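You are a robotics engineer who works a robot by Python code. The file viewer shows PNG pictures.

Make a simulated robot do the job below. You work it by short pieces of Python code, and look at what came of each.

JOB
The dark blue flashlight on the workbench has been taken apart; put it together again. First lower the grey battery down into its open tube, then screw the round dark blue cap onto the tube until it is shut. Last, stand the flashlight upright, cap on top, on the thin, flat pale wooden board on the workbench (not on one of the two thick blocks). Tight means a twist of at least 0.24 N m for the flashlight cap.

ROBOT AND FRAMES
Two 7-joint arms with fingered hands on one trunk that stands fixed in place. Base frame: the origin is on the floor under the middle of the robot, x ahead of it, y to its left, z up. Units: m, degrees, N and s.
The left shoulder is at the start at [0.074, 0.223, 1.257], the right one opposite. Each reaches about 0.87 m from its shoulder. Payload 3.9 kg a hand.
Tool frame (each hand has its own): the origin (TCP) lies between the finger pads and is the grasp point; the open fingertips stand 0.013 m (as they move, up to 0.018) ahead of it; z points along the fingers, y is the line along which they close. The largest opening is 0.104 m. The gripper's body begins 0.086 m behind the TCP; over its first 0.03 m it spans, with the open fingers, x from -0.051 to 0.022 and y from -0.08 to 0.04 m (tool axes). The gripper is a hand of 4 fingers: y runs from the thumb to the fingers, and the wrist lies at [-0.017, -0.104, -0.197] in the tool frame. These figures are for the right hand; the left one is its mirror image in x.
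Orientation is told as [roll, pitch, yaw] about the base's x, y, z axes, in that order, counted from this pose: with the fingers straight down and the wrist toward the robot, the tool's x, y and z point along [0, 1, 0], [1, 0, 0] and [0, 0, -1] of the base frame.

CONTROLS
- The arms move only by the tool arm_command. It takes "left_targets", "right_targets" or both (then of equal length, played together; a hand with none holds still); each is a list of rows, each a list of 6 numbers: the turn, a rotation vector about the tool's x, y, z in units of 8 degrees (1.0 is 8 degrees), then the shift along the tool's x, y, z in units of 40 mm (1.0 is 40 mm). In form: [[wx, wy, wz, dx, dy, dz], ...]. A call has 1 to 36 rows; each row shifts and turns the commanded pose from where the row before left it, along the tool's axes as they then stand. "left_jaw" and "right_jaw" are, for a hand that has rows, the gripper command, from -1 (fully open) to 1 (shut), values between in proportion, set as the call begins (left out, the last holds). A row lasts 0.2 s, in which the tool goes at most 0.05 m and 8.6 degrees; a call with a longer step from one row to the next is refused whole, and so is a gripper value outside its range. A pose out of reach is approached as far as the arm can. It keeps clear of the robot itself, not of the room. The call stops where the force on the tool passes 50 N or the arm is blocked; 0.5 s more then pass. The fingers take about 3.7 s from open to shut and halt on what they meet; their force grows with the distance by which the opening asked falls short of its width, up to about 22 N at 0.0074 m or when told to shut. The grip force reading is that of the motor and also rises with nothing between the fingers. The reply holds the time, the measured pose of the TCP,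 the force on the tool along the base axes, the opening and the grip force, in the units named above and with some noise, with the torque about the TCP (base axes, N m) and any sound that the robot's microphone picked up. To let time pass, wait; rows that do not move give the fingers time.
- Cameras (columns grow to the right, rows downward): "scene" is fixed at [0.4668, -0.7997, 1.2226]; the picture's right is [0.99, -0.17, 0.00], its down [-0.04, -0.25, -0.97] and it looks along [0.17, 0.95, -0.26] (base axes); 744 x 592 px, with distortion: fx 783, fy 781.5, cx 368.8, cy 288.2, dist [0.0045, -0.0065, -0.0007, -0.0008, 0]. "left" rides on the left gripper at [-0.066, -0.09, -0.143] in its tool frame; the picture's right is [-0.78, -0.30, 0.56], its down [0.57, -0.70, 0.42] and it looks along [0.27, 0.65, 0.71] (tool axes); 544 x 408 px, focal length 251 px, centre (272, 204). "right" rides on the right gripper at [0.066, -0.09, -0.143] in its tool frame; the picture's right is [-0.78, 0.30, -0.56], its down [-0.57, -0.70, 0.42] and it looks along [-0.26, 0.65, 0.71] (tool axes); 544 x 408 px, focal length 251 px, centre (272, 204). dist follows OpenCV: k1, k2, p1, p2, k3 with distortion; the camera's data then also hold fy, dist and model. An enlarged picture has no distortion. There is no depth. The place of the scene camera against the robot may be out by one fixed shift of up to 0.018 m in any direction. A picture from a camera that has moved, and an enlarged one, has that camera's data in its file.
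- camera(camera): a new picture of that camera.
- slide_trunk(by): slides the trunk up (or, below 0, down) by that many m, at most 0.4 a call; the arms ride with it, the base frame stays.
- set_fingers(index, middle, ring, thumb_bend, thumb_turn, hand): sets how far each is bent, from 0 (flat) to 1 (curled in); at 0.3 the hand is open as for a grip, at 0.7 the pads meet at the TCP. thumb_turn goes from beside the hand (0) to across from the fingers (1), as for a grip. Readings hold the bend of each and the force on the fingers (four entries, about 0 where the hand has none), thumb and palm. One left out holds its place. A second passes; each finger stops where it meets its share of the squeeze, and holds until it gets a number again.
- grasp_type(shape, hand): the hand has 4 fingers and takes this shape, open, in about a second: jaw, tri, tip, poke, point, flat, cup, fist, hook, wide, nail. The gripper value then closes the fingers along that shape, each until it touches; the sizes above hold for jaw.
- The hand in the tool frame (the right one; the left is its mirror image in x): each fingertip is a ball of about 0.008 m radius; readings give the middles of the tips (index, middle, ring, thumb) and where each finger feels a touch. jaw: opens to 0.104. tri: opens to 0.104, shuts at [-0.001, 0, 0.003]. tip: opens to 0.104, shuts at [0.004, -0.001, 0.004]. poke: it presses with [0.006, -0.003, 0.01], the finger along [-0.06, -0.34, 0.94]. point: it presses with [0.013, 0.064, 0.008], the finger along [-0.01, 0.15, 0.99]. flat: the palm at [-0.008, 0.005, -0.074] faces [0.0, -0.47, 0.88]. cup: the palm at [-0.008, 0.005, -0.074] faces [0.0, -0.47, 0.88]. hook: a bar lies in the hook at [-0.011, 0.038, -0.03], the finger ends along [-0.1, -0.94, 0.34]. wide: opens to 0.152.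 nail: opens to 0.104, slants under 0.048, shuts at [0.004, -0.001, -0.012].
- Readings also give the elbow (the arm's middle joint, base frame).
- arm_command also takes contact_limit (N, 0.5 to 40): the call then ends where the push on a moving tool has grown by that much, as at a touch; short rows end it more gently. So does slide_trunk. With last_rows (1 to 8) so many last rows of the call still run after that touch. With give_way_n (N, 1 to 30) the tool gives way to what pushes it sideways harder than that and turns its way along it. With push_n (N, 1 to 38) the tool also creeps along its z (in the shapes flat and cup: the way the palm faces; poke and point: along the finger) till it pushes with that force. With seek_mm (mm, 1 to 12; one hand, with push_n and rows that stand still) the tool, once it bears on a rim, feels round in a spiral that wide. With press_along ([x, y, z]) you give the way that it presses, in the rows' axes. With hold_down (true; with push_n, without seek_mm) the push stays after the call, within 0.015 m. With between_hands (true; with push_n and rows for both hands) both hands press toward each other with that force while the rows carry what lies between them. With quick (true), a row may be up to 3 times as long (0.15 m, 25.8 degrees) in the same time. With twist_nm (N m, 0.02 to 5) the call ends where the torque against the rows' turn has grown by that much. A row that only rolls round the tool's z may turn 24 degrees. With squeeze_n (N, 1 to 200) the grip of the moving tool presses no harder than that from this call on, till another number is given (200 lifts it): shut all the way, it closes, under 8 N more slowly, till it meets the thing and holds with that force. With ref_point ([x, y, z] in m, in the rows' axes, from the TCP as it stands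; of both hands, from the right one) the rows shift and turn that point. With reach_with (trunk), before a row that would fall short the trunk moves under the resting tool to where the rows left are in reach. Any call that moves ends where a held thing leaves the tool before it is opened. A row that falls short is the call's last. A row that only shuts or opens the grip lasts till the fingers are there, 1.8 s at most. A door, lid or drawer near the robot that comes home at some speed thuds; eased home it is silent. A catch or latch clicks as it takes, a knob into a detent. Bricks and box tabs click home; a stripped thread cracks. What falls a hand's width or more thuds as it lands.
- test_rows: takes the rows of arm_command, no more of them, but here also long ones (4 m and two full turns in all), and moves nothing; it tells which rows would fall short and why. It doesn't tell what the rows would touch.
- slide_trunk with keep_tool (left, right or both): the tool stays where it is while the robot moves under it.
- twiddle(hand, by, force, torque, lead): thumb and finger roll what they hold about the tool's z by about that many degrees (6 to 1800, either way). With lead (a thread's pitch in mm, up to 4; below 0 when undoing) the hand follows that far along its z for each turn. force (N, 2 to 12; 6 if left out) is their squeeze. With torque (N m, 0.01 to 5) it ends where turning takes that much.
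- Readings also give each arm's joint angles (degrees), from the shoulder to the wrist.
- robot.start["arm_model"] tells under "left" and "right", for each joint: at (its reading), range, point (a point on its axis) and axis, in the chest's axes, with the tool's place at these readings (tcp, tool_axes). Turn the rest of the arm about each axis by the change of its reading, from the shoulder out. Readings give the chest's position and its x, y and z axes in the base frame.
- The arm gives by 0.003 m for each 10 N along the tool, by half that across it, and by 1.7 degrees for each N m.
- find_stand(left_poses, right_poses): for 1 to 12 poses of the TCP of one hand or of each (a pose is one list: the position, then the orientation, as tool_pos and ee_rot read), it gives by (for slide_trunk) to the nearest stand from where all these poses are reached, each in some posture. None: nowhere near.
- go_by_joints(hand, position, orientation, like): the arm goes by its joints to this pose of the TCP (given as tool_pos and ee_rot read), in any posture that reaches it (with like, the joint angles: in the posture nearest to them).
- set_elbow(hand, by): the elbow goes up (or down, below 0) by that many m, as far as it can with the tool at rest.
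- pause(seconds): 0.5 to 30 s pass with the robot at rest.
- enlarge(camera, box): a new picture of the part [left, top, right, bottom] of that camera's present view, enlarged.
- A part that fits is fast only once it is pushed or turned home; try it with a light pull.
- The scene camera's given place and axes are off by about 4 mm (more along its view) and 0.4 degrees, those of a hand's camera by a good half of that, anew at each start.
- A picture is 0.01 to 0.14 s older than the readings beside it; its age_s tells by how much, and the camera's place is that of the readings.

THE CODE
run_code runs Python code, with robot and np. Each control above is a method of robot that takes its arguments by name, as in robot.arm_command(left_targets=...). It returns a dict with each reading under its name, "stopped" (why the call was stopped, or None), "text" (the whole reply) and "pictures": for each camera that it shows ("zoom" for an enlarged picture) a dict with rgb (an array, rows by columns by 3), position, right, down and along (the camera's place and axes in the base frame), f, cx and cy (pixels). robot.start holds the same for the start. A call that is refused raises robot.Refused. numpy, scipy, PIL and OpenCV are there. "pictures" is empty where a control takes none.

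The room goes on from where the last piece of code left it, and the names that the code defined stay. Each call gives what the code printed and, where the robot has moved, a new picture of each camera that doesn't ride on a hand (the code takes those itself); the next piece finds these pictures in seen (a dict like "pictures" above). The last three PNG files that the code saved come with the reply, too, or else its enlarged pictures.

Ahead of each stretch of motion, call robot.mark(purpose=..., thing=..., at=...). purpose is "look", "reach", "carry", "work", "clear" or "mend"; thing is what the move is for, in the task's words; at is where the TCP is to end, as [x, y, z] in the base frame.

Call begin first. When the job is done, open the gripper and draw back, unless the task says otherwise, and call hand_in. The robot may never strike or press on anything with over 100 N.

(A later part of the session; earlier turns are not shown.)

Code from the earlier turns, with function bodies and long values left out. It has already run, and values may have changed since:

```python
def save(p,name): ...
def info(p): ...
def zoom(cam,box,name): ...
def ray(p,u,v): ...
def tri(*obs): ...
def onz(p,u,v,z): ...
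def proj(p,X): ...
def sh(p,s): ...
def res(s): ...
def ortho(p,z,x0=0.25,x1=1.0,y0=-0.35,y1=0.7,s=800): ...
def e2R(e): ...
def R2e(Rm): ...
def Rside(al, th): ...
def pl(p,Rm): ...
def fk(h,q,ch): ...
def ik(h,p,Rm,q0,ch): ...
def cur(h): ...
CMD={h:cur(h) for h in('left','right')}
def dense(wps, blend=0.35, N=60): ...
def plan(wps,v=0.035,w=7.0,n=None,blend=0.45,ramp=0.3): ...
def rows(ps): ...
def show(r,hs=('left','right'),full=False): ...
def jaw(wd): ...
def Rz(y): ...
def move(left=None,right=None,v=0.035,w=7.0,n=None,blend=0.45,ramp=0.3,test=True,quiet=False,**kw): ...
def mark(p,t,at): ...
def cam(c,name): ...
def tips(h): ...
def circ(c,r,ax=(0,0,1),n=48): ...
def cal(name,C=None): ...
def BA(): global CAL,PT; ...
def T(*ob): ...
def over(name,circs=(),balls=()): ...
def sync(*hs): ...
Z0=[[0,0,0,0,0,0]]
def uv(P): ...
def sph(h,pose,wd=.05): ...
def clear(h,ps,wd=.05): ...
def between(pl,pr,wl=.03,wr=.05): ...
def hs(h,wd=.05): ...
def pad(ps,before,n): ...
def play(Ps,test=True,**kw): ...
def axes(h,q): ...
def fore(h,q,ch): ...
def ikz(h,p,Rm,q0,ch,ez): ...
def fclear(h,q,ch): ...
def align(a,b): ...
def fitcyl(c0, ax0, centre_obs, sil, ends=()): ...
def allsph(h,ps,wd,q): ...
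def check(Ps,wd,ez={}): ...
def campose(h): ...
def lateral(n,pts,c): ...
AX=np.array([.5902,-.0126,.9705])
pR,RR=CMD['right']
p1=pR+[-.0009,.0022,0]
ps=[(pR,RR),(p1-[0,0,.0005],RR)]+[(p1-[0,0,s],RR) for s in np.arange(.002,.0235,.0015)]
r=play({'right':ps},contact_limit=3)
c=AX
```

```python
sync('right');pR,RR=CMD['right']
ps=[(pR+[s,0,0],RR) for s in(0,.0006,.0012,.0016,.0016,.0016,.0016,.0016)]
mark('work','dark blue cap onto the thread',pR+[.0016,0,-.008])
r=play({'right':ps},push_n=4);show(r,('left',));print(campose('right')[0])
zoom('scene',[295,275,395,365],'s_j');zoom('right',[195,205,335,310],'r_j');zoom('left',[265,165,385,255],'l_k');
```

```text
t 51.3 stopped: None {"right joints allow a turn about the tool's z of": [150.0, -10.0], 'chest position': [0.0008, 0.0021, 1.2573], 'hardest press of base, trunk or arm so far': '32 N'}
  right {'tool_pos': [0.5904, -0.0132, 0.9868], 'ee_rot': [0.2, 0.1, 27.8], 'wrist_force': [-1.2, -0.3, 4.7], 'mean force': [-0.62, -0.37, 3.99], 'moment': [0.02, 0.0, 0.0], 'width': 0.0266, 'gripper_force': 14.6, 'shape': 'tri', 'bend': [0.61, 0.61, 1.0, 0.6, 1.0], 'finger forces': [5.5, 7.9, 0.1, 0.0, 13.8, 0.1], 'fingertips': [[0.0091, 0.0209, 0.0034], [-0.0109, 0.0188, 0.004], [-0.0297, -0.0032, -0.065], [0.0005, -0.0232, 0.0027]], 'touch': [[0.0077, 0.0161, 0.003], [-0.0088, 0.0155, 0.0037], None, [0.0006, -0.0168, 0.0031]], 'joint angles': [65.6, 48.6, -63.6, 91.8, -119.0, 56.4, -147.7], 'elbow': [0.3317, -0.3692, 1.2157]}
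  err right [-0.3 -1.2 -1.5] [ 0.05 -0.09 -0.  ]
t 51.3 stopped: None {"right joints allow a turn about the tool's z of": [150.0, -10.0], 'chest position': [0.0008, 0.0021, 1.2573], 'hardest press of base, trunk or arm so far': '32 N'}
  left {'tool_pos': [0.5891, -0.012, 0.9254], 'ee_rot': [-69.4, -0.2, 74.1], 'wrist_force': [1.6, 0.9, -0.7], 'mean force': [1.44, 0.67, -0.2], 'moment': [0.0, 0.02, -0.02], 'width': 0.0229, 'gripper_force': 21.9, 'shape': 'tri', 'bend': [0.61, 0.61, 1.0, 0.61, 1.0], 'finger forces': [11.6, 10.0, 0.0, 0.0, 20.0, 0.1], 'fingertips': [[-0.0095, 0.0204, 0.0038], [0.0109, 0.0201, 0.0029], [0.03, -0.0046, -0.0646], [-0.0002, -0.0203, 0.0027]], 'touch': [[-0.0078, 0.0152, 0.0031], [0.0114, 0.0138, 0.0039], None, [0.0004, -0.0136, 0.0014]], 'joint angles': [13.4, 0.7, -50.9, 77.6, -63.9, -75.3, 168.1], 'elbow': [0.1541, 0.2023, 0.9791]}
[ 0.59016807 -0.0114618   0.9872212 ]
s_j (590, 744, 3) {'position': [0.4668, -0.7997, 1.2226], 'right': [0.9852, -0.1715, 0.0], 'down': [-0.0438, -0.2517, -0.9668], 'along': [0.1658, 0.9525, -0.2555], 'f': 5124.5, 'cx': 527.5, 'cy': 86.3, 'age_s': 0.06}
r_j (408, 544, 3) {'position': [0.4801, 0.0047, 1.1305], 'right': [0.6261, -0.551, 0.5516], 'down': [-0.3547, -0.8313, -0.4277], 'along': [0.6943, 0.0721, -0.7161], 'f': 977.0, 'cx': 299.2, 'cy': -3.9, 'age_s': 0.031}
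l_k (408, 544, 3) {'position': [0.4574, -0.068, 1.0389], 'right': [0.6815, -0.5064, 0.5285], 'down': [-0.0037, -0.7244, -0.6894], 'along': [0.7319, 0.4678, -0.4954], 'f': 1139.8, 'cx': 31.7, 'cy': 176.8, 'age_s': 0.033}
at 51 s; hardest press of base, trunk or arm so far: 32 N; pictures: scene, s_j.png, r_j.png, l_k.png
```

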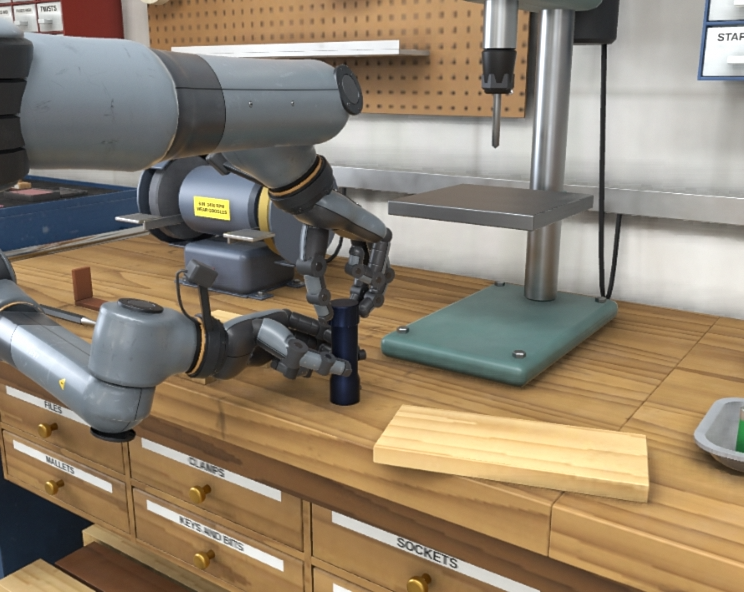

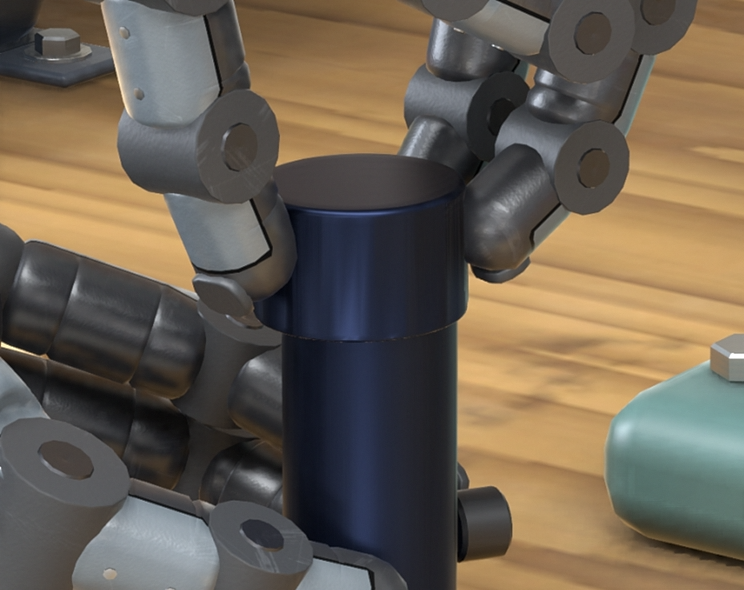

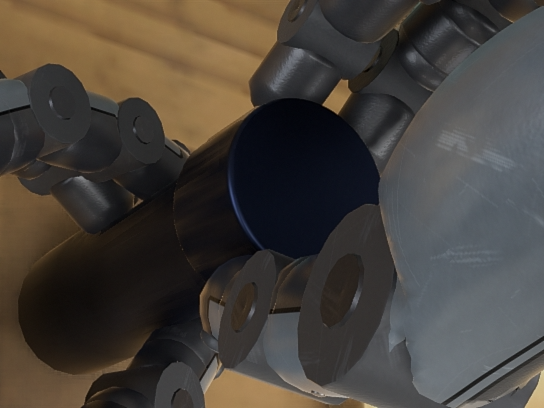

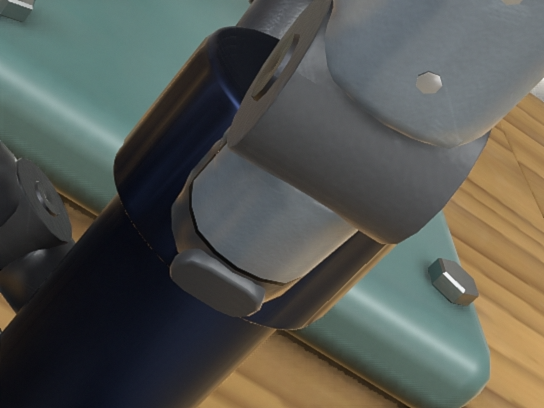

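```python
sync('right');pR,RR=CMD['right']
mark('mend','dark blue cap, caught on the rim',pR+[0,0,.002])
r=play({'right':[(pR,RR),(pR+[0,0,.0022],RR)]});print(campose('right')[0])
zoom('scene',[325,305,365,337],'s_k');zoom('left',[265,165,385,255],'l_k');
```

```text
t 51.8 stopped: None {"right joints allow a turn about the tool's z of": [150.0, -10.0], 'chest position': [-0.0005, -0.0004, 1.2555], 'hardest press of base, trunk or arm so far': '32 N'}
  right {'tool_pos': [0.5901, -0.0126, 0.9863], 'ee_rot': [0.2, 0.2, 27.8], 'wrist_force': [-0.4, 0.0, -0.3], 'moment': [0.06, -0.01, 0.03], 'width': 0.0266, 'gripper_force': 14.2, 'shape': 'tri', 'bend': [0.61, 0.61, 1.0, 0.6, 1.0], 'finger forces': [5.6, 7.7, 0.0, 0.0, 13.1, 0.0], 'fingertips': [[0.0091, 0.0209, 0.0034], [-0.0109, 0.0188, 0.004], [-0.0297, -0.0032, -0.065], [0.0005, -0.0232, 0.0027]], 'touch': [[0.0071, 0.0159, 0.0026], [-0.0087, 0.015, 0.0044], None, [0.0004, -0.0172, 0.0036]], 'joint angles': [65.7, 48.7, -63.6, 91.7, -118.8, 56.5, -147.9], 'elbow': [0.3331, -0.3689, 1.2164]}
  err right [-0.3  0.6 -2.7] [-0.05  0.09  0.  ]
[ 0.58990516 -0.0135716   0.98920145]
s_k (590, 744, 3) {'position': [0.4668, -0.7997, 1.2226], 'right': [0.9852, -0.1715, 0.0], 'down': [-0.0438, -0.2517, -0.9668], 'along': [0.1658, 0.9525, -0.2555], 'f': 12020.4, 'cx': 736.8, 'cy': -209.2, 'age_s': 0.083}
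l_k (408, 544, 3) {'position': [0.4575, -0.0682, 1.0389], 'right': [0.6814, -0.5066, 0.5284], 'down': [-0.004, -0.7244, -0.6894], 'along': [0.732, 0.4675, -0.4956], 'f': 1139.8, 'cx': 31.7, 'cy': 176.8, 'age_s': 0.023}
at 52 s; hardest press of base, trunk or arm so far: 32 N; pictures: scene, s_k.png, l_k.png
```

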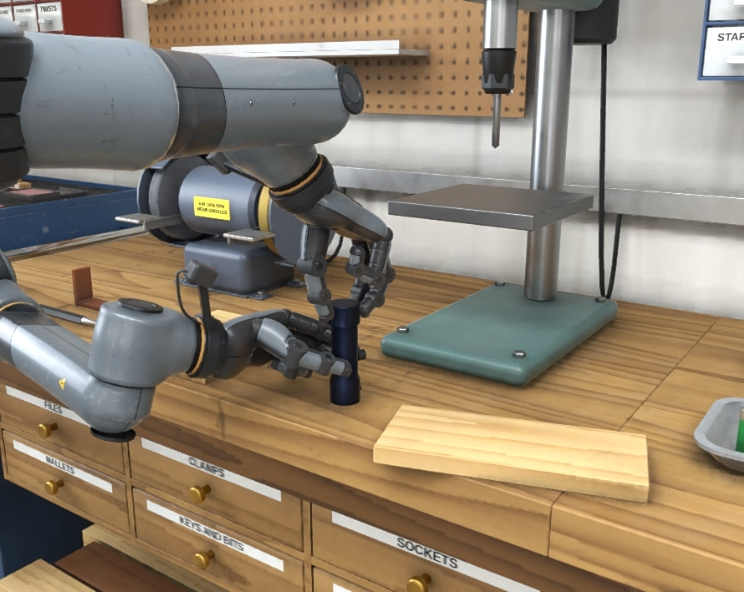

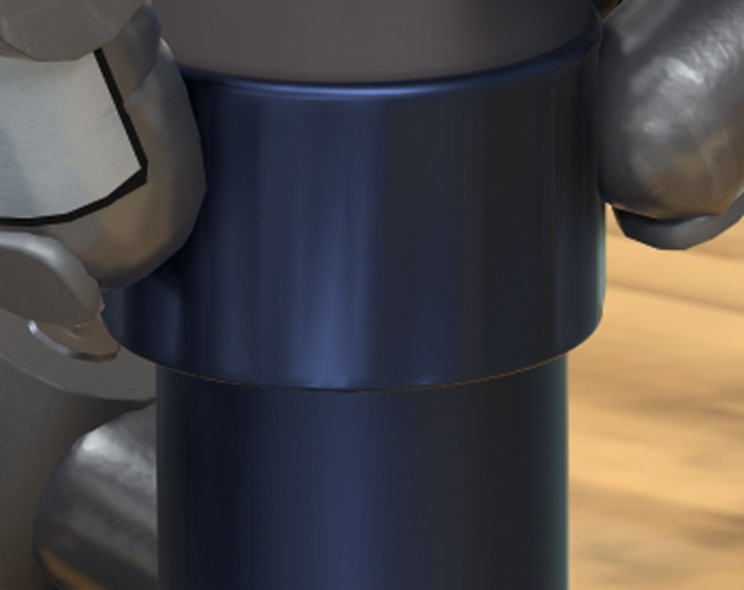

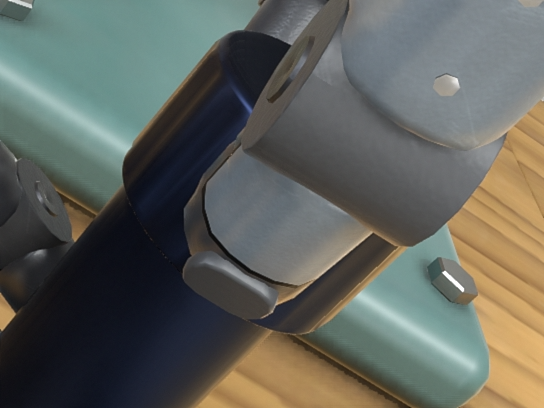

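```python
lateral('s_k',[(102,305),(606,295),(602,60)],c);lateral('s_k',[(156,390),(568,360)],c)
lateral('l_k',[(125,158),(211,53),(320,328),(401,251)],c);lateral('l_k',[(112,200),(75,245),(268,337),(195,405)],c)
```

```text
s_k dir [ 0.99 -0.16  0.  ] [(-17.8, 0.9715), (17.1, 0.9718), (16.9, 0.9887)]
s_k dir [ 0.99 -0.16  0.  ] [(-14.1, 0.9652), (14.4, 0.9671)]
l_k dir [ 0.26 -0.97  0.  ] [(-16.7, 0.9702), (-16.7, 0.9896), (17.9, 0.9709), (17.9, 0.9863)]
l_k dir [ 0.29 -0.96  0.  ] [(-14.4, 0.9637), (-14.4, 0.9542), (14.0, 0.9642), (13.6, 0.948)]
at 52 s; hardest press of base, trunk or arm so far: 32 N; pictures: none, as the robot has not moved
```

```python
sync('right');pR,RR=CMD['right']
mark('work','dark blue cap onto the thread',pR+[.0006,.0009,-.008])
r=play({'right':[(pR,RR),(pR+[.0007,.0009,.0003],RR)]});print(campose('right')[0])
zoom('scene',[325,305,365,337],'s_k');zoom('left',[265,165,385,255],'l_k');
```

```text
t 52.4 stopped: None {"right joints allow a turn about the tool's z of": [150.0, -10.0], 'chest position': [-0.0007, -0.0005, 1.2556], 'hardest press of base, trunk or arm so far': '32 N'}
  right {'tool_pos': [0.5923, -0.0118, 0.9888], 'ee_rot': [0.2, 0.2, 27.8], 'wrist_force': [-0.5, -0.1, 0.5], 'moment': [0.01, -0.04, 0.01], 'width': 0.0265, 'gripper_force': 13.9, 'shape': 'tri', 'bend': [0.61, 0.61, 1.0, 0.6, 1.0], 'finger forces': [5.7, 7.6, 0.0, 0.0, 13.0, 0.1], 'fingertips': [[0.0091, 0.0209, 0.0034], [-0.0109, 0.0188, 0.004], [-0.0297, -0.0032, -0.065], [0.0005, -0.0232, 0.0027]], 'touch': [[0.0066, 0.0159, 0.003], [-0.0095, 0.0144, 0.0039], None, [0.0, -0.0174, 0.0032]], 'joint angles': [65.8, 48.5, -63.6, 91.6, -118.8, 56.6, -147.8], 'elbow': [0.3301, -0.3676, 1.2176]}
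  err right [ 1.5 -0.1  2.2] [0. 0. 0.]
[ 0.59016452 -0.0123251   0.9897771 ]
s_k (590, 744, 3) {'position': [0.4668, -0.7997, 1.2226], 'right': [0.9852, -0.1715, 0.0], 'down': [-0.0438, -0.2517, -0.9668], 'along': [0.1658, 0.9525, -0.2555], 'f': 12020.4, 'cx': 736.8, 'cy': -209.2, 'age_s': 0.082}
l_k (408, 544, 3) {'position': [0.4573, -0.0681, 1.0391], 'right': [0.6815, -0.5059, 0.5289], 'down': [-0.0039, -0.7251, -0.6887], 'along': [0.7319, 0.4672, -0.496], 'f': 1139.8, 'cx': 31.7, 'cy': 176.8, 'age_s': 0.022}
at 52 s; hardest press of base, trunk or arm so far: 32 N; pictures: scene, s_k.png, l_k.png
```

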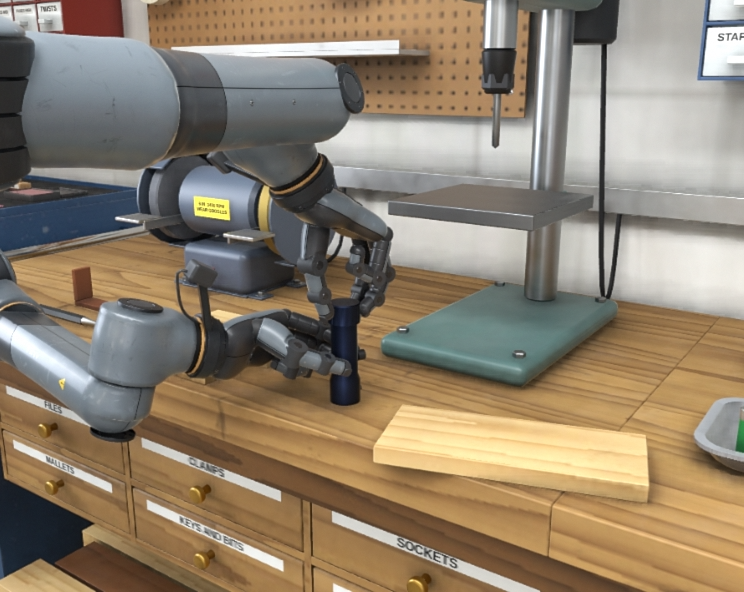

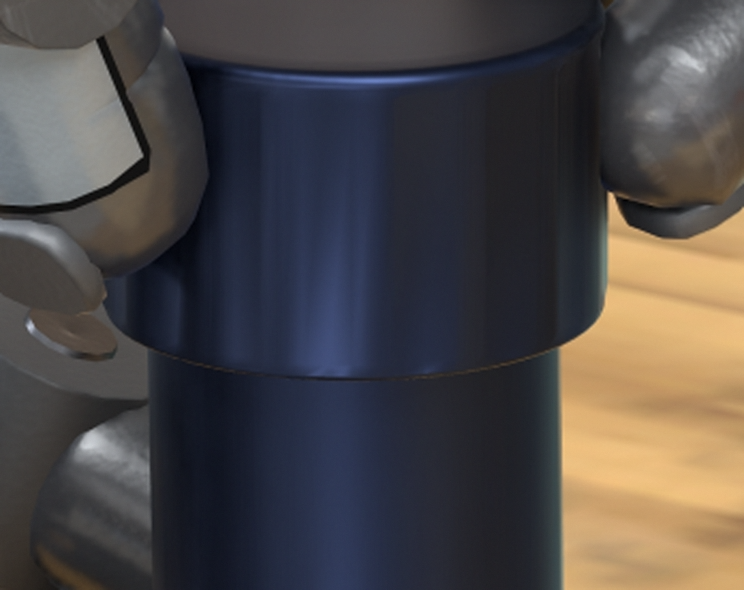

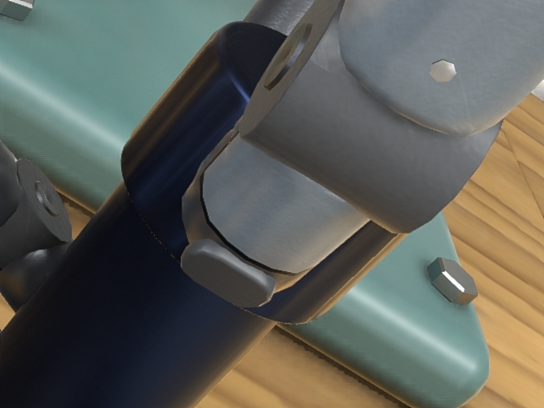

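```python
r=robot.arm_command(right_targets=Z0*7,push_n=4);show(r);print(campose('right')[0])
zoom('scene',[295,275,395,365],'s_j');zoom('scene',[325,305,365,337],'s_k');zoom('left',[265,165,385,255],'l_k');
```

```text
t 54.0 stopped: None {"right joints allow a turn about the tool's z of": [150.0, -10.0], 'chest position': [-0.0006, 0.0002, 1.2569], 'hardest press of base, trunk or arm so far': '32 N'}
  left {'tool_pos': [0.589, -0.0122, 0.9254], 'ee_rot': [-69.4, -0.2, 74.1], 'wrist_force': [0.6, 1.1, 0.3], 'mean force': [0.17, -0.05, -0.19], 'moment': [0.0, 0.03, 0.0], 'width': 0.0229, 'gripper_force': 22.0, 'shape': 'tri', 'bend': [0.61, 0.62, 1.0, 0.61, 1.0], 'finger forces': [11.5, 10.2, 0.0, 0.1, 20.9, 0.0], 'fingertips': [[-0.0095, 0.0204, 0.0038], [0.012, 0.0189, 0.0035], [0.03, -0.0046, -0.0646], [-0.0002, -0.0203, 0.0027]], 'touch': [[-0.0081, 0.0156, 0.0032], [0.0112, 0.0137, 0.0043], None, [0.0, -0.0149, 0.0027]], 'joint angles': [13.4, 0.7, -50.9, 77.6, -63.9, -75.3, 168.1], 'elbow': [0.1544, 0.2003, 0.9804]}
  right {'tool_pos': [0.5904, -0.0107, 0.9804], 'ee_rot': [0.2, 0.1, 27.8], 'wrist_force': [-0.7, -0.9, 3.0], 'mean force': [-0.03, -0.17, 0.9], 'moment': [-0.01, 0.0, -0.04], 'width': 0.0261, 'gripper_force': 13.9, 'shape': 'tri', 'bend': [0.61, 0.61, 1.0, 0.6, 1.0], 'finger forces': [5.3, 7.8, 0.1, 0.0, 13.4, 0.0], 'fingertips': [[0.0091, 0.0209, 0.0034], [-0.0109, 0.0188, 0.004], [-0.0297, -0.0032, -0.065], [0.0005, -0.0232, 0.0027]], 'touch': [[0.0064, 0.0167, 0.0035], [-0.0085, 0.0146, 0.004], None, [0.0003, -0.0171, 0.0038]], 'joint angles': [65.3, 48.1, -64.1, 91.2, -119.5, 55.8, -147.6], 'elbow': [0.3322, -0.3667, 1.2108]}
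[ 0.59037033 -0.01219914  0.9801499 ]
s_j (590, 744, 3) {'position': [0.4668, -0.7997, 1.2226], 'right': [0.9852, -0.1715, 0.0], 'down': [-0.0438, -0.2517, -0.9668], 'along': [0.1658, 0.9525, -0.2555], 'f': 5124.5, 'cx': 527.5, 'cy': 86.3, 'age_s': 0.08}
s_k (590, 744, 3) {'position': [0.4668, -0.7997, 1.2226], 'right': [0.9852, -0.1715, 0.0], 'down': [-0.0438, -0.2517, -0.9668], 'along': [0.1658, 0.9525, -0.2555], 'f': 12020.4, 'cx': 736.8, 'cy': -209.2, 'age_s': 0.08}
l_k (408, 544, 3) {'position': [0.4574, -0.0682, 1.039], 'right': [0.6817, -0.5058, 0.5287], 'down': [-0.0033, -0.7247, -0.6891], 'along': [0.7317, 0.468, -0.4957], 'f': 1139.8, 'cx': 31.7, 'cy': 176.8, 'age_s': 0.02}
at 54 s; hardest press of base, trunk or arm so far: 32 N; pictures: scene, s_j.png, s_k.png, l_k.png
```

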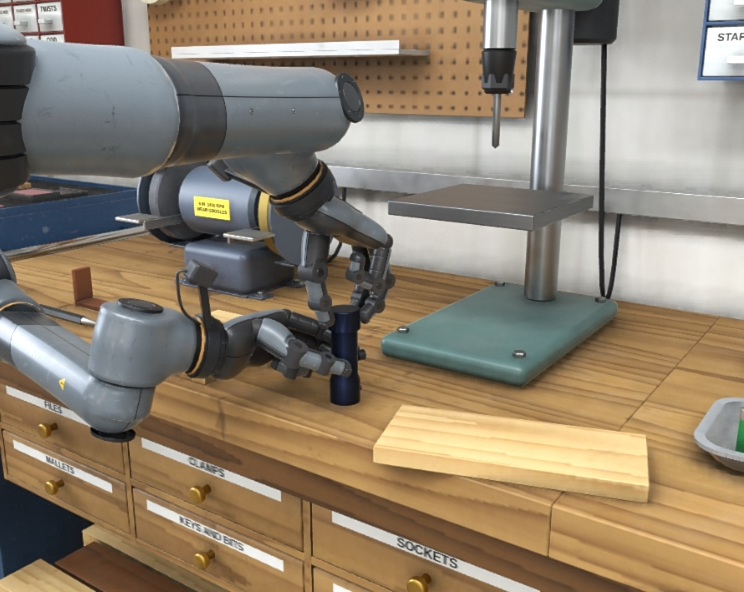

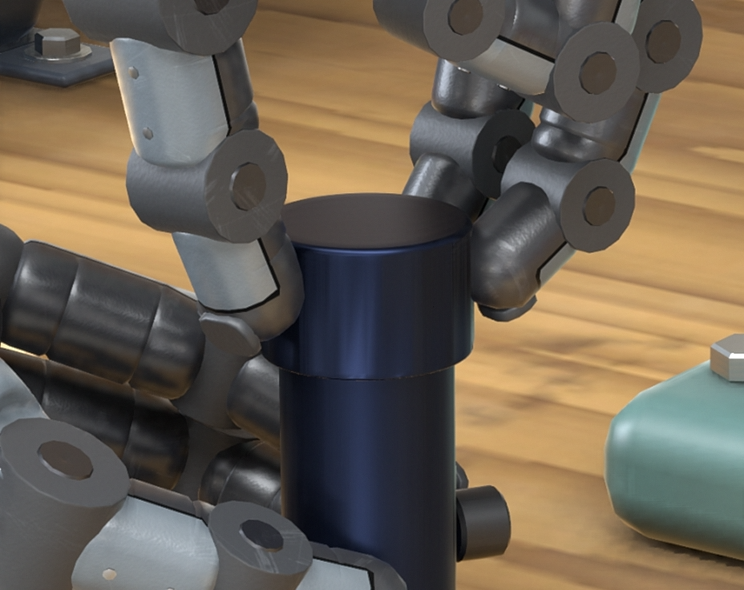

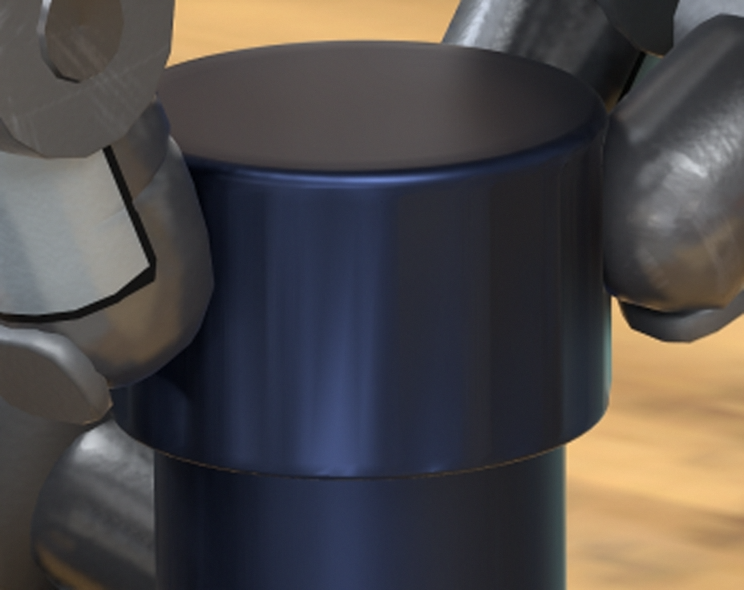

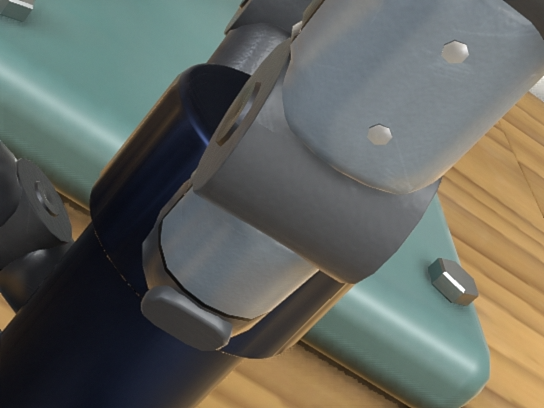

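```python
def turn(degs): return [[0,0,d/8,0,0,0] for d in degs]
rw=turn([5,9,12,12,12,12,12,12,12,10,7,3]);print(robot.test_rows(right_targets=rw)['text'][:60])
mark('work','dark blue cap, screw on',[.5904,-.0123,.979])
r=robot.arm_command(right_targets=rw,push_n=4,twist_nm=0.2);show(r);print(campose('right')[0])
zoom('scene',[285,275,415,415],'s_j');zoom('scene',[325,305,365,337],'s_k');zoom('left',[265,165,385,255],'l_k');
```

```text
every row is in reach
right fingertips at the last pose, as 
t 56.8 stopped: None {"right joints allow a turn about the tool's z of": [30.0, -130.0], 'chest position': [-0.0004, 0.0005, 1.2569], 'hardest press of base, trunk or arm so far': '32 N'}
  left {'tool_pos': [0.5887, -0.0121, 0.9255], 'ee_rot': [-69.4, -0.2, 74.0], 'wrist_force': [-0.8, 0.0, -0.3], 'moment': [0.03, -0.01, -0.04], 'width': 0.0229, 'gripper_force': 22.0, 'shape': 'tri', 'bend': [0.61, 0.61, 1.0, 0.61, 1.0], 'finger forces': [11.0, 10.6, 0.1, 0.0, 21.0, 0.1], 'fingertips': [[-0.0095, 0.0204, 0.0038], [0.012, 0.0189, 0.0035], [0.03, -0.0046, -0.0646], [-0.0002, -0.0203, 0.0027]], 'touch': [[-0.0079, 0.0151, 0.0025], [0.0112, 0.0145, 0.0036], None, [0.0007, -0.0144, 0.0021]], 'joint angles': [13.3, 0.8, -50.9, 77.8, -63.9, -75.3, 168.1], 'elbow': [0.1567, 0.2027, 0.977]}
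  right {'tool_pos': [0.5909, -0.0114, 0.9784], 'ee_rot': [-0.4, -0.1, -90.1], 'wrist_force': [-0.3, 0.1, 2.7], 'moment': [-0.02, 0.0, 0.07], 'width': 0.0267, 'gripper_force': 14.2, 'shape': 'tri', 'bend': [0.6, 0.61, 1.0, 0.6, 1.0], 'finger forces': [6.6, 7.4, 0.0, 0.1, 13.5, 0.0], 'fingertips': [[0.0091, 0.0209, 0.0034], [-0.0107, 0.0208, 0.0038], [-0.0297, -0.0032, -0.065], [0.0005, -0.0232, 0.0027]], 'touch': [[0.0069, 0.0157, 0.0027], [-0.0092, 0.0147, 0.0033], None, [0.0006, -0.0177, 0.0041]], 'joint angles': [78.8, 12.4, -64.0, 48.6, -131.1, 116.4, -46.8], 'elbow': [0.374, -0.1806, 1.2148]}
[ 0.59067336 -0.01167025  0.98000652]
s_j (590, 744, 3) {'position': [0.4668, -0.7997, 1.2226], 'right': [0.9852, -0.1715, 0.0], 'down': [-0.0438, -0.2517, -0.9668], 'along': [0.1658, 0.9525, -0.2555], 'f': 3293.2, 'cx': 451.0, 'cy': 55.5, 'age_s': 0.093}
s_k (590, 744, 3) {'position': [0.4668, -0.7997, 1.2226], 'right': [0.9852, -0.1715, 0.0], 'down': [-0.0438, -0.2517, -0.9668], 'along': [0.1658, 0.9525, -0.2555], 'f': 12020.4, 'cx': 736.8, 'cy': -209.2, 'age_s': 0.093}
l_k (408, 544, 3) {'position': [0.457, -0.0679, 1.0391], 'right': [0.681, -0.5068, 0.5287], 'down': [-0.0044, -0.7247, -0.6891], 'along': [0.7324, 0.4668, -0.4957], 'f': 1139.8, 'cx': 31.7, 'cy': 176.8, 'age_s': 0.033}
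at 57 s; hardest press of base, trunk or arm so far: 32 N; pictures: scene, s_j.png, s_k.png, l_k.png
```

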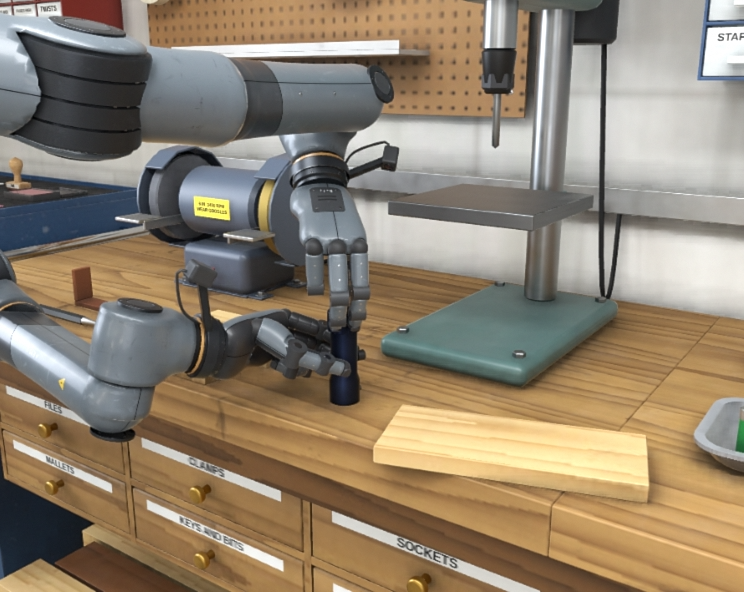

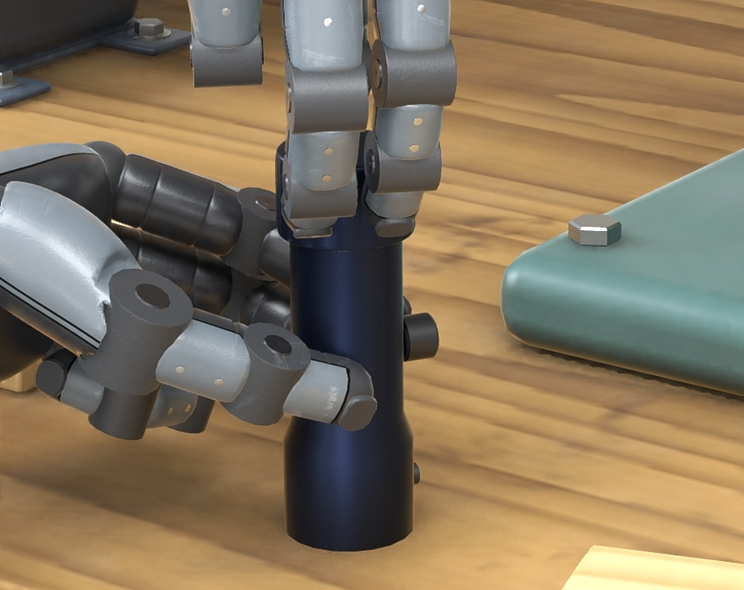

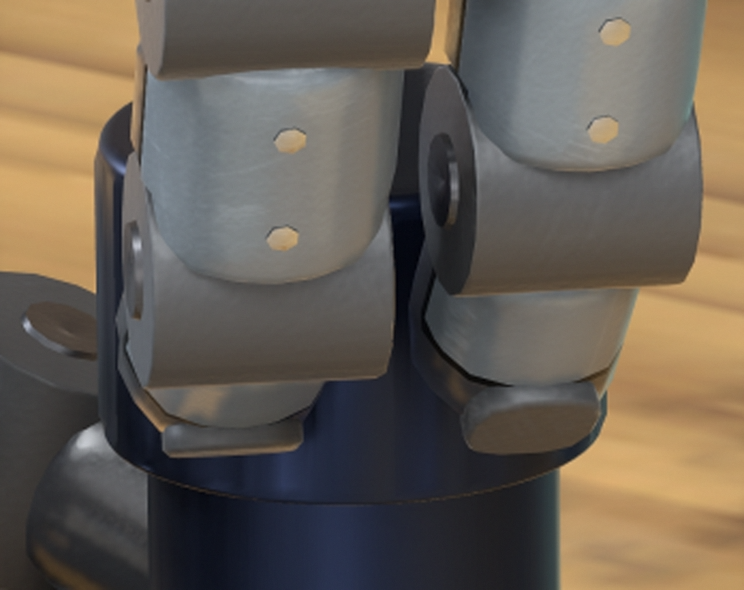

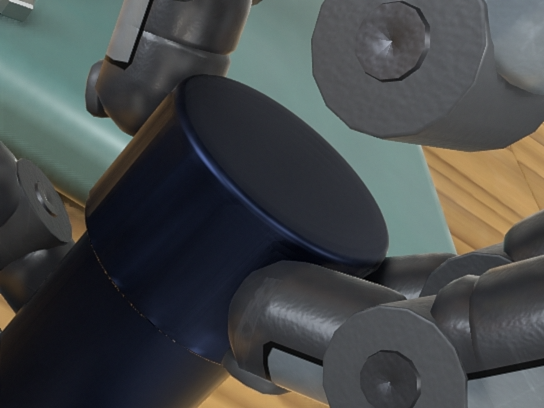

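```python
back=turn([0,0,-7,-15,-20,-22,-20,-16,-10,-5]);print(robot.test_rows(right_targets=back)['text'][:30])
r=robot.arm_command(right_targets=back,right_jaw=jaw(.042));show(r,('right',));print(campose('right')[0])
zoom('scene',[325,305,365,337],'s_k');zoom('right',[205,185,345,325],'r_c');zoom('left',[265,165,385,255],'l_k');
```

```text
every row is in reach
right fi
t 60.0 stopped: None {"right joints allow a turn about the tool's z of": [150.0, -10.0], 'chest position': [0.0001, -0.0007, 1.2585], 'hardest press of base, trunk or arm so far': '32 N'}
  right {'tool_pos': [0.5905, -0.0119, 0.9784], 'ee_rot': [0.1, 0.0, 25.1], 'wrist_force': [0.5, -0.3, -0.2], 'moment': [-0.01, 0.02, -0.02], 'width': 0.042, 'gripper_force': 0.0, 'shape': 'tri', 'bend': [0.54, 0.54, 0.95, 0.54, 1.0], 'finger forces': [0.0, 0.0, 0.0, 0.1, 0.1, 0.1], 'fingertips': [[0.0086, 0.0278, 0.0047], [-0.0112, 0.0296, 0.004], [-0.0304, -0.0075, -0.0538], [-0.0003, -0.0304, 0.0027]], 'joint angles': [78.7, 50.6, -81.4, 91.6, -114.9, 48.0, -136.8], 'elbow': [0.3444, -0.3594, 1.2712]}
[ 0.59078423 -0.0120812   0.97926443]
s_k (590, 744, 3) {'position': [0.4668, -0.7997, 1.2226], 'right': [0.9852, -0.1715, 0.0], 'down': [-0.0438, -0.2517, -0.9668], 'along': [0.1658, 0.9525, -0.2555], 'f': 12020.4, 'cx': 736.8, 'cy': -209.2, 'age_s': 0.072}
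r_c (408, 544, 3) {'position': [0.4807, 0.0096, 1.1218], 'right': [0.5969, -0.5773, 0.5573], 'down': [-0.3899, -0.8157, -0.4274], 'along': [0.7012, 0.0377, -0.7119], 'f': 732.7, 'cx': 263.3, 'cy': 55.4, 'age_s': 0.043}
l_k (408, 544, 3) {'position': [0.4574, -0.0682, 1.0391], 'right': [0.6816, -0.5062, 0.5285], 'down': [-0.004, -0.7247, -0.689], 'along': [0.7318, 0.4675, -0.4959], 'f': 1139.8, 'cx': 31.7, 'cy': 176.8, 'age_s': 0.045}
at 60 s; hardest press of base, trunk or arm so far: 32 N; pictures: scene, s_k.png, r_c.png, l_k.png
```

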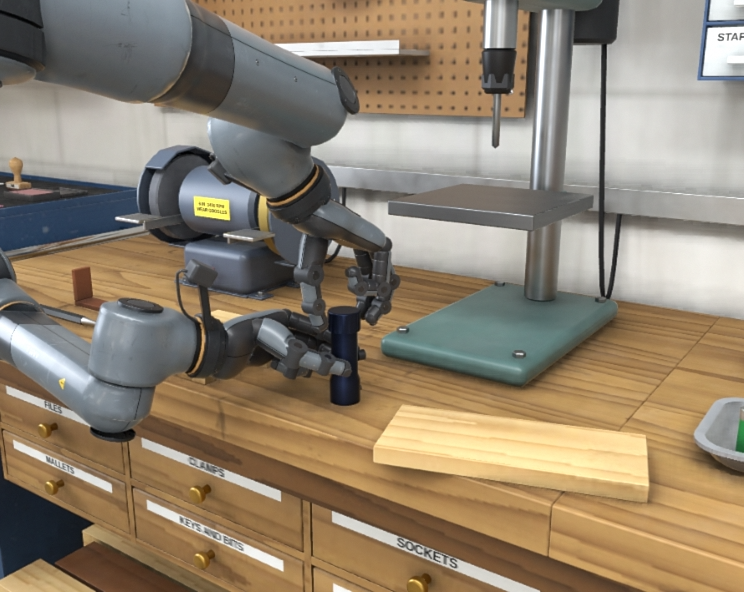

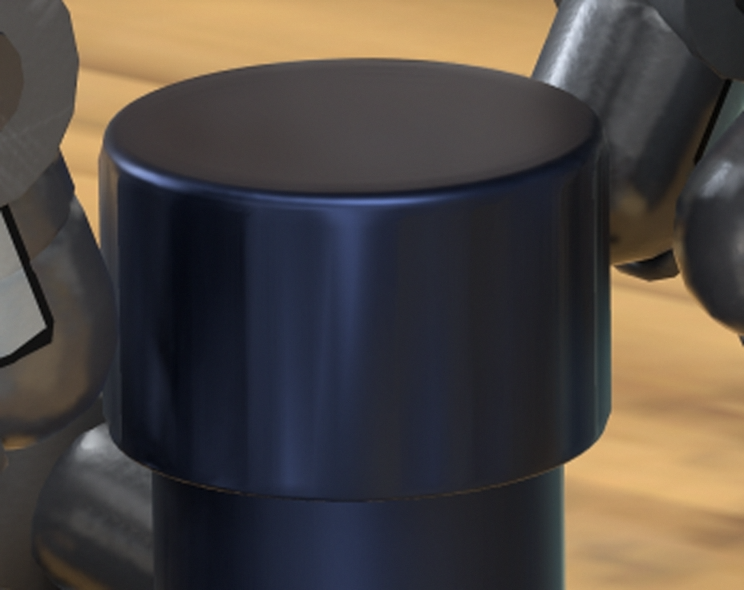

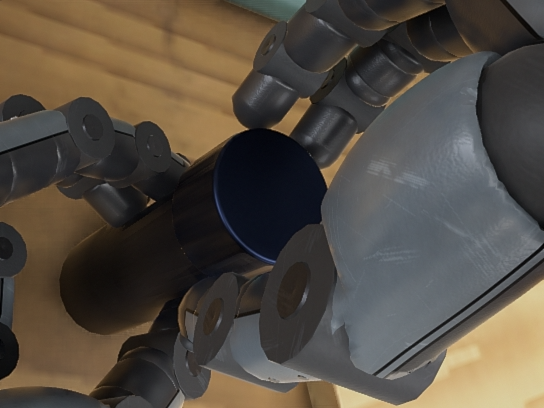

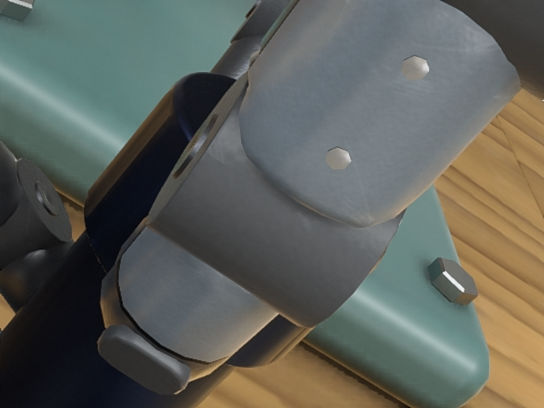

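```python
def brief(r):
    show(r,())
    for h in('left','right'):print('  ',h,*[(k,r.get(h+'_'+k)) for k in('tool_pos','ee_rot','wrist_force','moment','width','finger forces')])
def stroke(tw=0.27,sq=17,degs=(4,8,11,11,11,11,11,11,11,10,7,4)):
    r=robot.arm_command(right_targets=Z0,right_jaw=1,squeeze_n=sq);brief(r)
    r=robot.arm_command(right_targets=turn(degs),push_n=3,twist_nm=tw);brief(r);return r
r=stroke()
zoom('scene',[285,275,415,415],'s_j');zoom('scene',[325,305,365,337],'s_k');zoom('left',[245,165,385,270],'l_k');
```

```text
t 61.5 stopped: None {"right joints allow a turn about the tool's z of": [150.0, -10.0], 'chest position': [0.0001, -0.0006, 1.2585], 'hardest press of base, trunk or arm so far': '32 N'}
   left ('tool_pos', [0.5891, -0.012, 0.9255]) ('ee_rot', [-69.4, -0.1, 74.1]) ('wrist_force', [0.7, 1.0, 0.2]) ('moment', [-0.01, 0.04, 0.02]) ('width', 0.0229) ('finger forces', [11.5, 10.0, 0.0, 0.0, 20.7, 0.1])
   right ('tool_pos', [0.5908, -0.0118, 0.9782]) ('ee_rot', [0.1, 0.0, 24.9]) ('wrist_force', [-1.0, 0.2, -0.9]) ('moment', [0.01, 0.0, -0.02]) ('width', 0.0275) ('finger forces', [7.7, 7.2, 0.1, 0.1, 15.0, 0.0])
t 64.3 stopped: None {"right joints allow a turn about the tool's z of": [40.0, -120.0], 'chest position': [-0.0002, -0.0004, 1.2585], 'hardest press of base, trunk or arm so far': '32 N'}
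   left ('tool_pos', [0.5889, -0.012, 0.9255]) ('ee_rot', [-69.4, -0.1, 74.0]) ('wrist_force', [1.2, 0.4, -0.1]) ('moment', [-0.04, -0.02, -0.04]) ('width', 0.0233) ('finger forces', [10.8, 10.1, 0.0, 0.0, 19.6, 0.0])
   right ('tool_pos', [0.5907, -0.0125, 0.9763]) ('ee_rot', [-0.2, 0.0, -85.3]) ('wrist_force', [-1.0, -0.4, 1.3]) ('moment', [0.02, -0.01, 0.03]) ('width', 0.0276) ('finger forces', [8.5, 7.8, 0.0, 0.0, 15.8, 0.0])
s_j (590, 744, 3) {'position': [0.4668, -0.7997, 1.2226], 'right': [0.9852, -0.1715, 0.0], 'down': [-0.0438, -0.2517, -0.9668], 'along': [0.1658, 0.9525, -0.2555], 'f': 3293.2, 'cx': 451.0, 'cy': 55.5, 'age_s': 0.1}
s_k (590, 744, 3) {'position': [0.4668, -0.7997, 1.2226], 'right': [0.9852, -0.1715, 0.0], 'down': [-0.0438, -0.2517, -0.9668], 'along': [0.1658, 0.9525, -0.2555], 'f': 12020.4, 'cx': 736.8, 'cy': -209.2, 'age_s': 0.1}
l_k (408, 544, 3) {'position': [0.4572, -0.0677, 1.0392], 'right': [0.6811, -0.5063, 0.529], 'down': [-0.0047, -0.7254, -0.6883], 'along': [0.7322, 0.4663, -0.4964], 'f': 977.0, 'cx': 104.9, 'cy': 151.5, 'age_s': 0.04}
at 64 s; hardest press of base, trunk or arm so far: 32 N; pictures: scene, s_j.png, s_k.png, l_k.png
```

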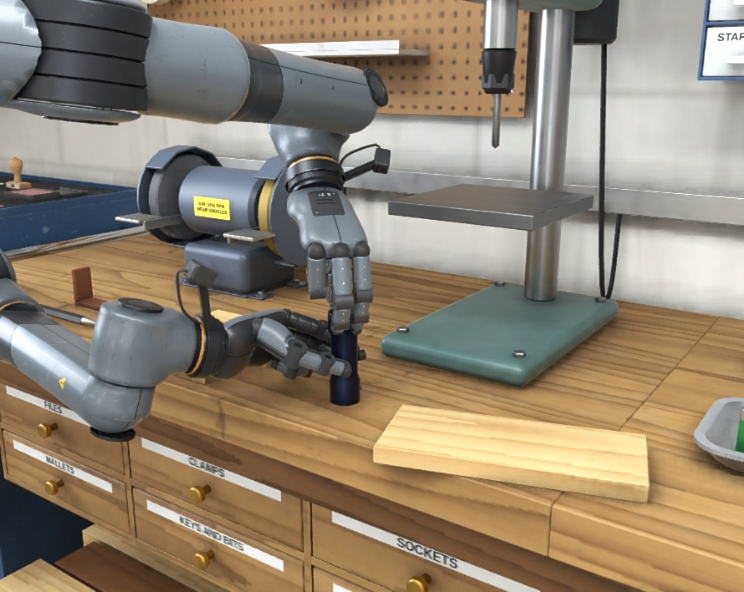

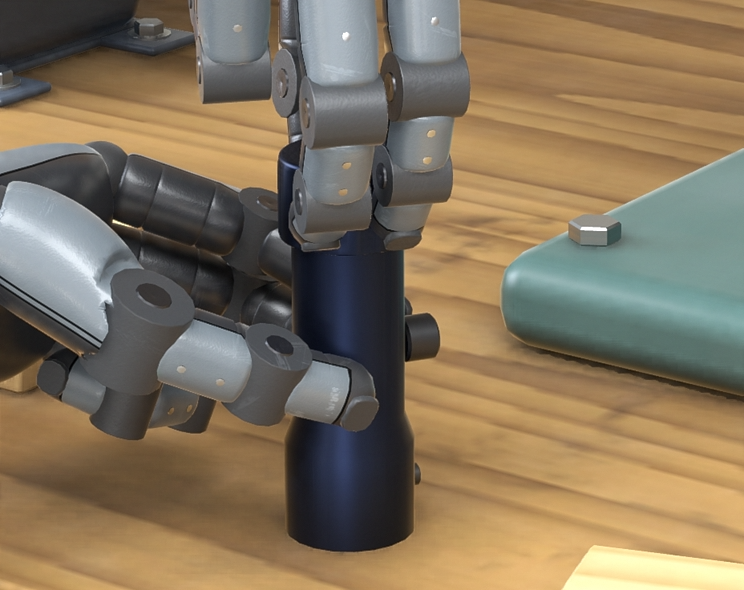

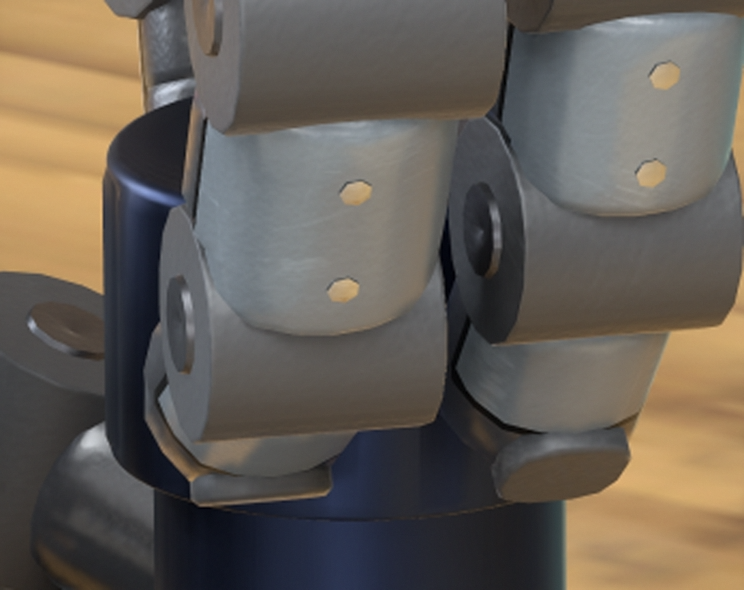

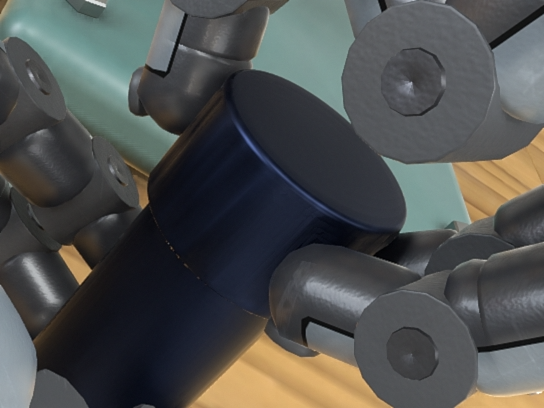

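```python
def goback(degs=(0,0,-7,-14,-19,-21,-19,-15,-10,-5),lift=.0012):
    rw=turn(degs)
    for x in rw[2:6]:x[5]=-lift/4/.04
    r=robot.arm_command(right_targets=rw,right_jaw=jaw(.042));brief(r)
goback(lift=.0016)
zoom('scene',[325,305,365,337],'s_k0')
r=stroke()
zoom('scene',[285,275,415,415],'s_j');zoom('scene',[325,305,365,337],'s_k');
```

```text
t 67.6 stopped: None {"right joints allow a turn about the tool's z of": [150.0, -10.0], 'chest position': [-0.0001, -0.0004, 1.2559], 'hardest press of base, trunk or arm so far': '32 N'}
   left ('tool_pos', [0.589, -0.0123, 0.9254]) ('ee_rot', [-69.4, -0.2, 74.1]) ('wrist_force', [0.4, -0.6, -0.3]) ('moment', [0.03, 0.0, 0.02]) ('width', 0.0235) ('finger forces', [10.8, 10.2, 0.0, 0.1, 20.9, 0.1])
   right ('tool_pos', [0.5906, -0.0123, 0.9758]) ('ee_rot', [0.4, 0.2, 24.8]) ('wrist_force', [-0.2, -0.5, -0.4]) ('moment', [0.01, -0.04, -0.01]) ('width', 0.0426) ('finger forces', [0.1, 0.1, 0.0, 0.0, 0.0, 0.0])
s_k0 (590, 744, 3) {'position': [0.4668, -0.7997, 1.2226], 'right': [0.9852, -0.1715, 0.0], 'down': [-0.0438, -0.2517, -0.9668], 'along': [0.1658, 0.9525, -0.2555], 'f': 12020.4, 'cx': 736.8, 'cy': -209.2, 'age_s': 0.079}
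t 69.1 stopped: None {"right joints allow a turn about the tool's z of": [150.0, -10.0], 'chest position': [-0.0002, -0.0002, 1.2559], 'hardest press of base, trunk or arm so far': '32 N'}
   left ('tool_pos', [0.5892, -0.0121, 0.9255]) ('ee_rot', [-69.4, -0.1, 74.1]) ('wrist_force', [0.4, 0.7, -0.5]) ('moment', [-0.01, 0.03, -0.03]) ('width', 0.0235) ('finger forces', [11.6, 10.0, 0.1, 0.0, 20.7, 0.1])
   right ('tool_pos', [0.5908, -0.0122, 0.9755]) ('ee_rot', [0.6, 0.3, 24.7]) ('wrist_force', [0.3, -0.2, 0.9]) ('moment', [-0.06, 0.0, 0.06]) ('width', 0.0268) ('finger forces', [7.0, 8.4, 0.1, 0.1, 15.7, 0.1])
t 71.2 stopped: stopped in row 7 (right hand): the torque grew by the amount asked; the commanded pose is now the measured one {"right joints allow a turn about the tool's z of": [90.0, -70.0], 'chest position': [-0.0005, -0.0004, 1.2558], 'hardest press of base, trunk or arm so far': '32 N', 'stopped in row 7 (right hand)': 'the torque grew by the amount asked; the commanded pose is now the measured one'}
   left ('tool_pos', [0.5891, -0.0124, 0.9259]) ('ee_rot', [-69.4, 0.0, 73.2]) ('wrist_force', [1.2, 2.0, 0.0]) ('moment', [0.01, 0.02, -0.23]) ('width', 0.0236) ('finger forces', [11.5, 11.1, 0.0, 0.0, 20.6, 0.1])
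   right ('tool_pos', [0.5915, -0.0119, 0.9745]) ('ee_rot', [0.4, 0.0, -33.9]) ('wrist_force', [-1.0, -0.3, 0.1]) ('moment', [0.03, 0.03, 0.3]) ('width', 0.0249) ('finger forces', [9.7, 6.2, 0.0, 0.0, 16.3, 0.1])
s_j (590, 744, 3) {'position': [0.4668, -0.7997, 1.2226], 'right': [0.9852, -0.1715, 0.0], 'down': [-0.0438, -0.2517, -0.9668], 'along': [0.1658, 0.9525, -0.2555], 'f': 3293.2, 'cx': 451.0, 'cy': 55.5, 'age_s': 0.077}
s_k (590, 744, 3) {'position': [0.4668, -0.7997, 1.2226], 'right': [0.9852, -0.1715, 0.0], 'down': [-0.0438, -0.2517, -0.9668], 'along': [0.1658, 0.9525, -0.2555], 'f': 12020.4, 'cx': 736.8, 'cy': -209.2, 'age_s': 0.077}
at 71 s; hardest press of base, trunk or arm so far: 32 N; pictures: scene, s_k0.png, s_j.png, s_k.png
```

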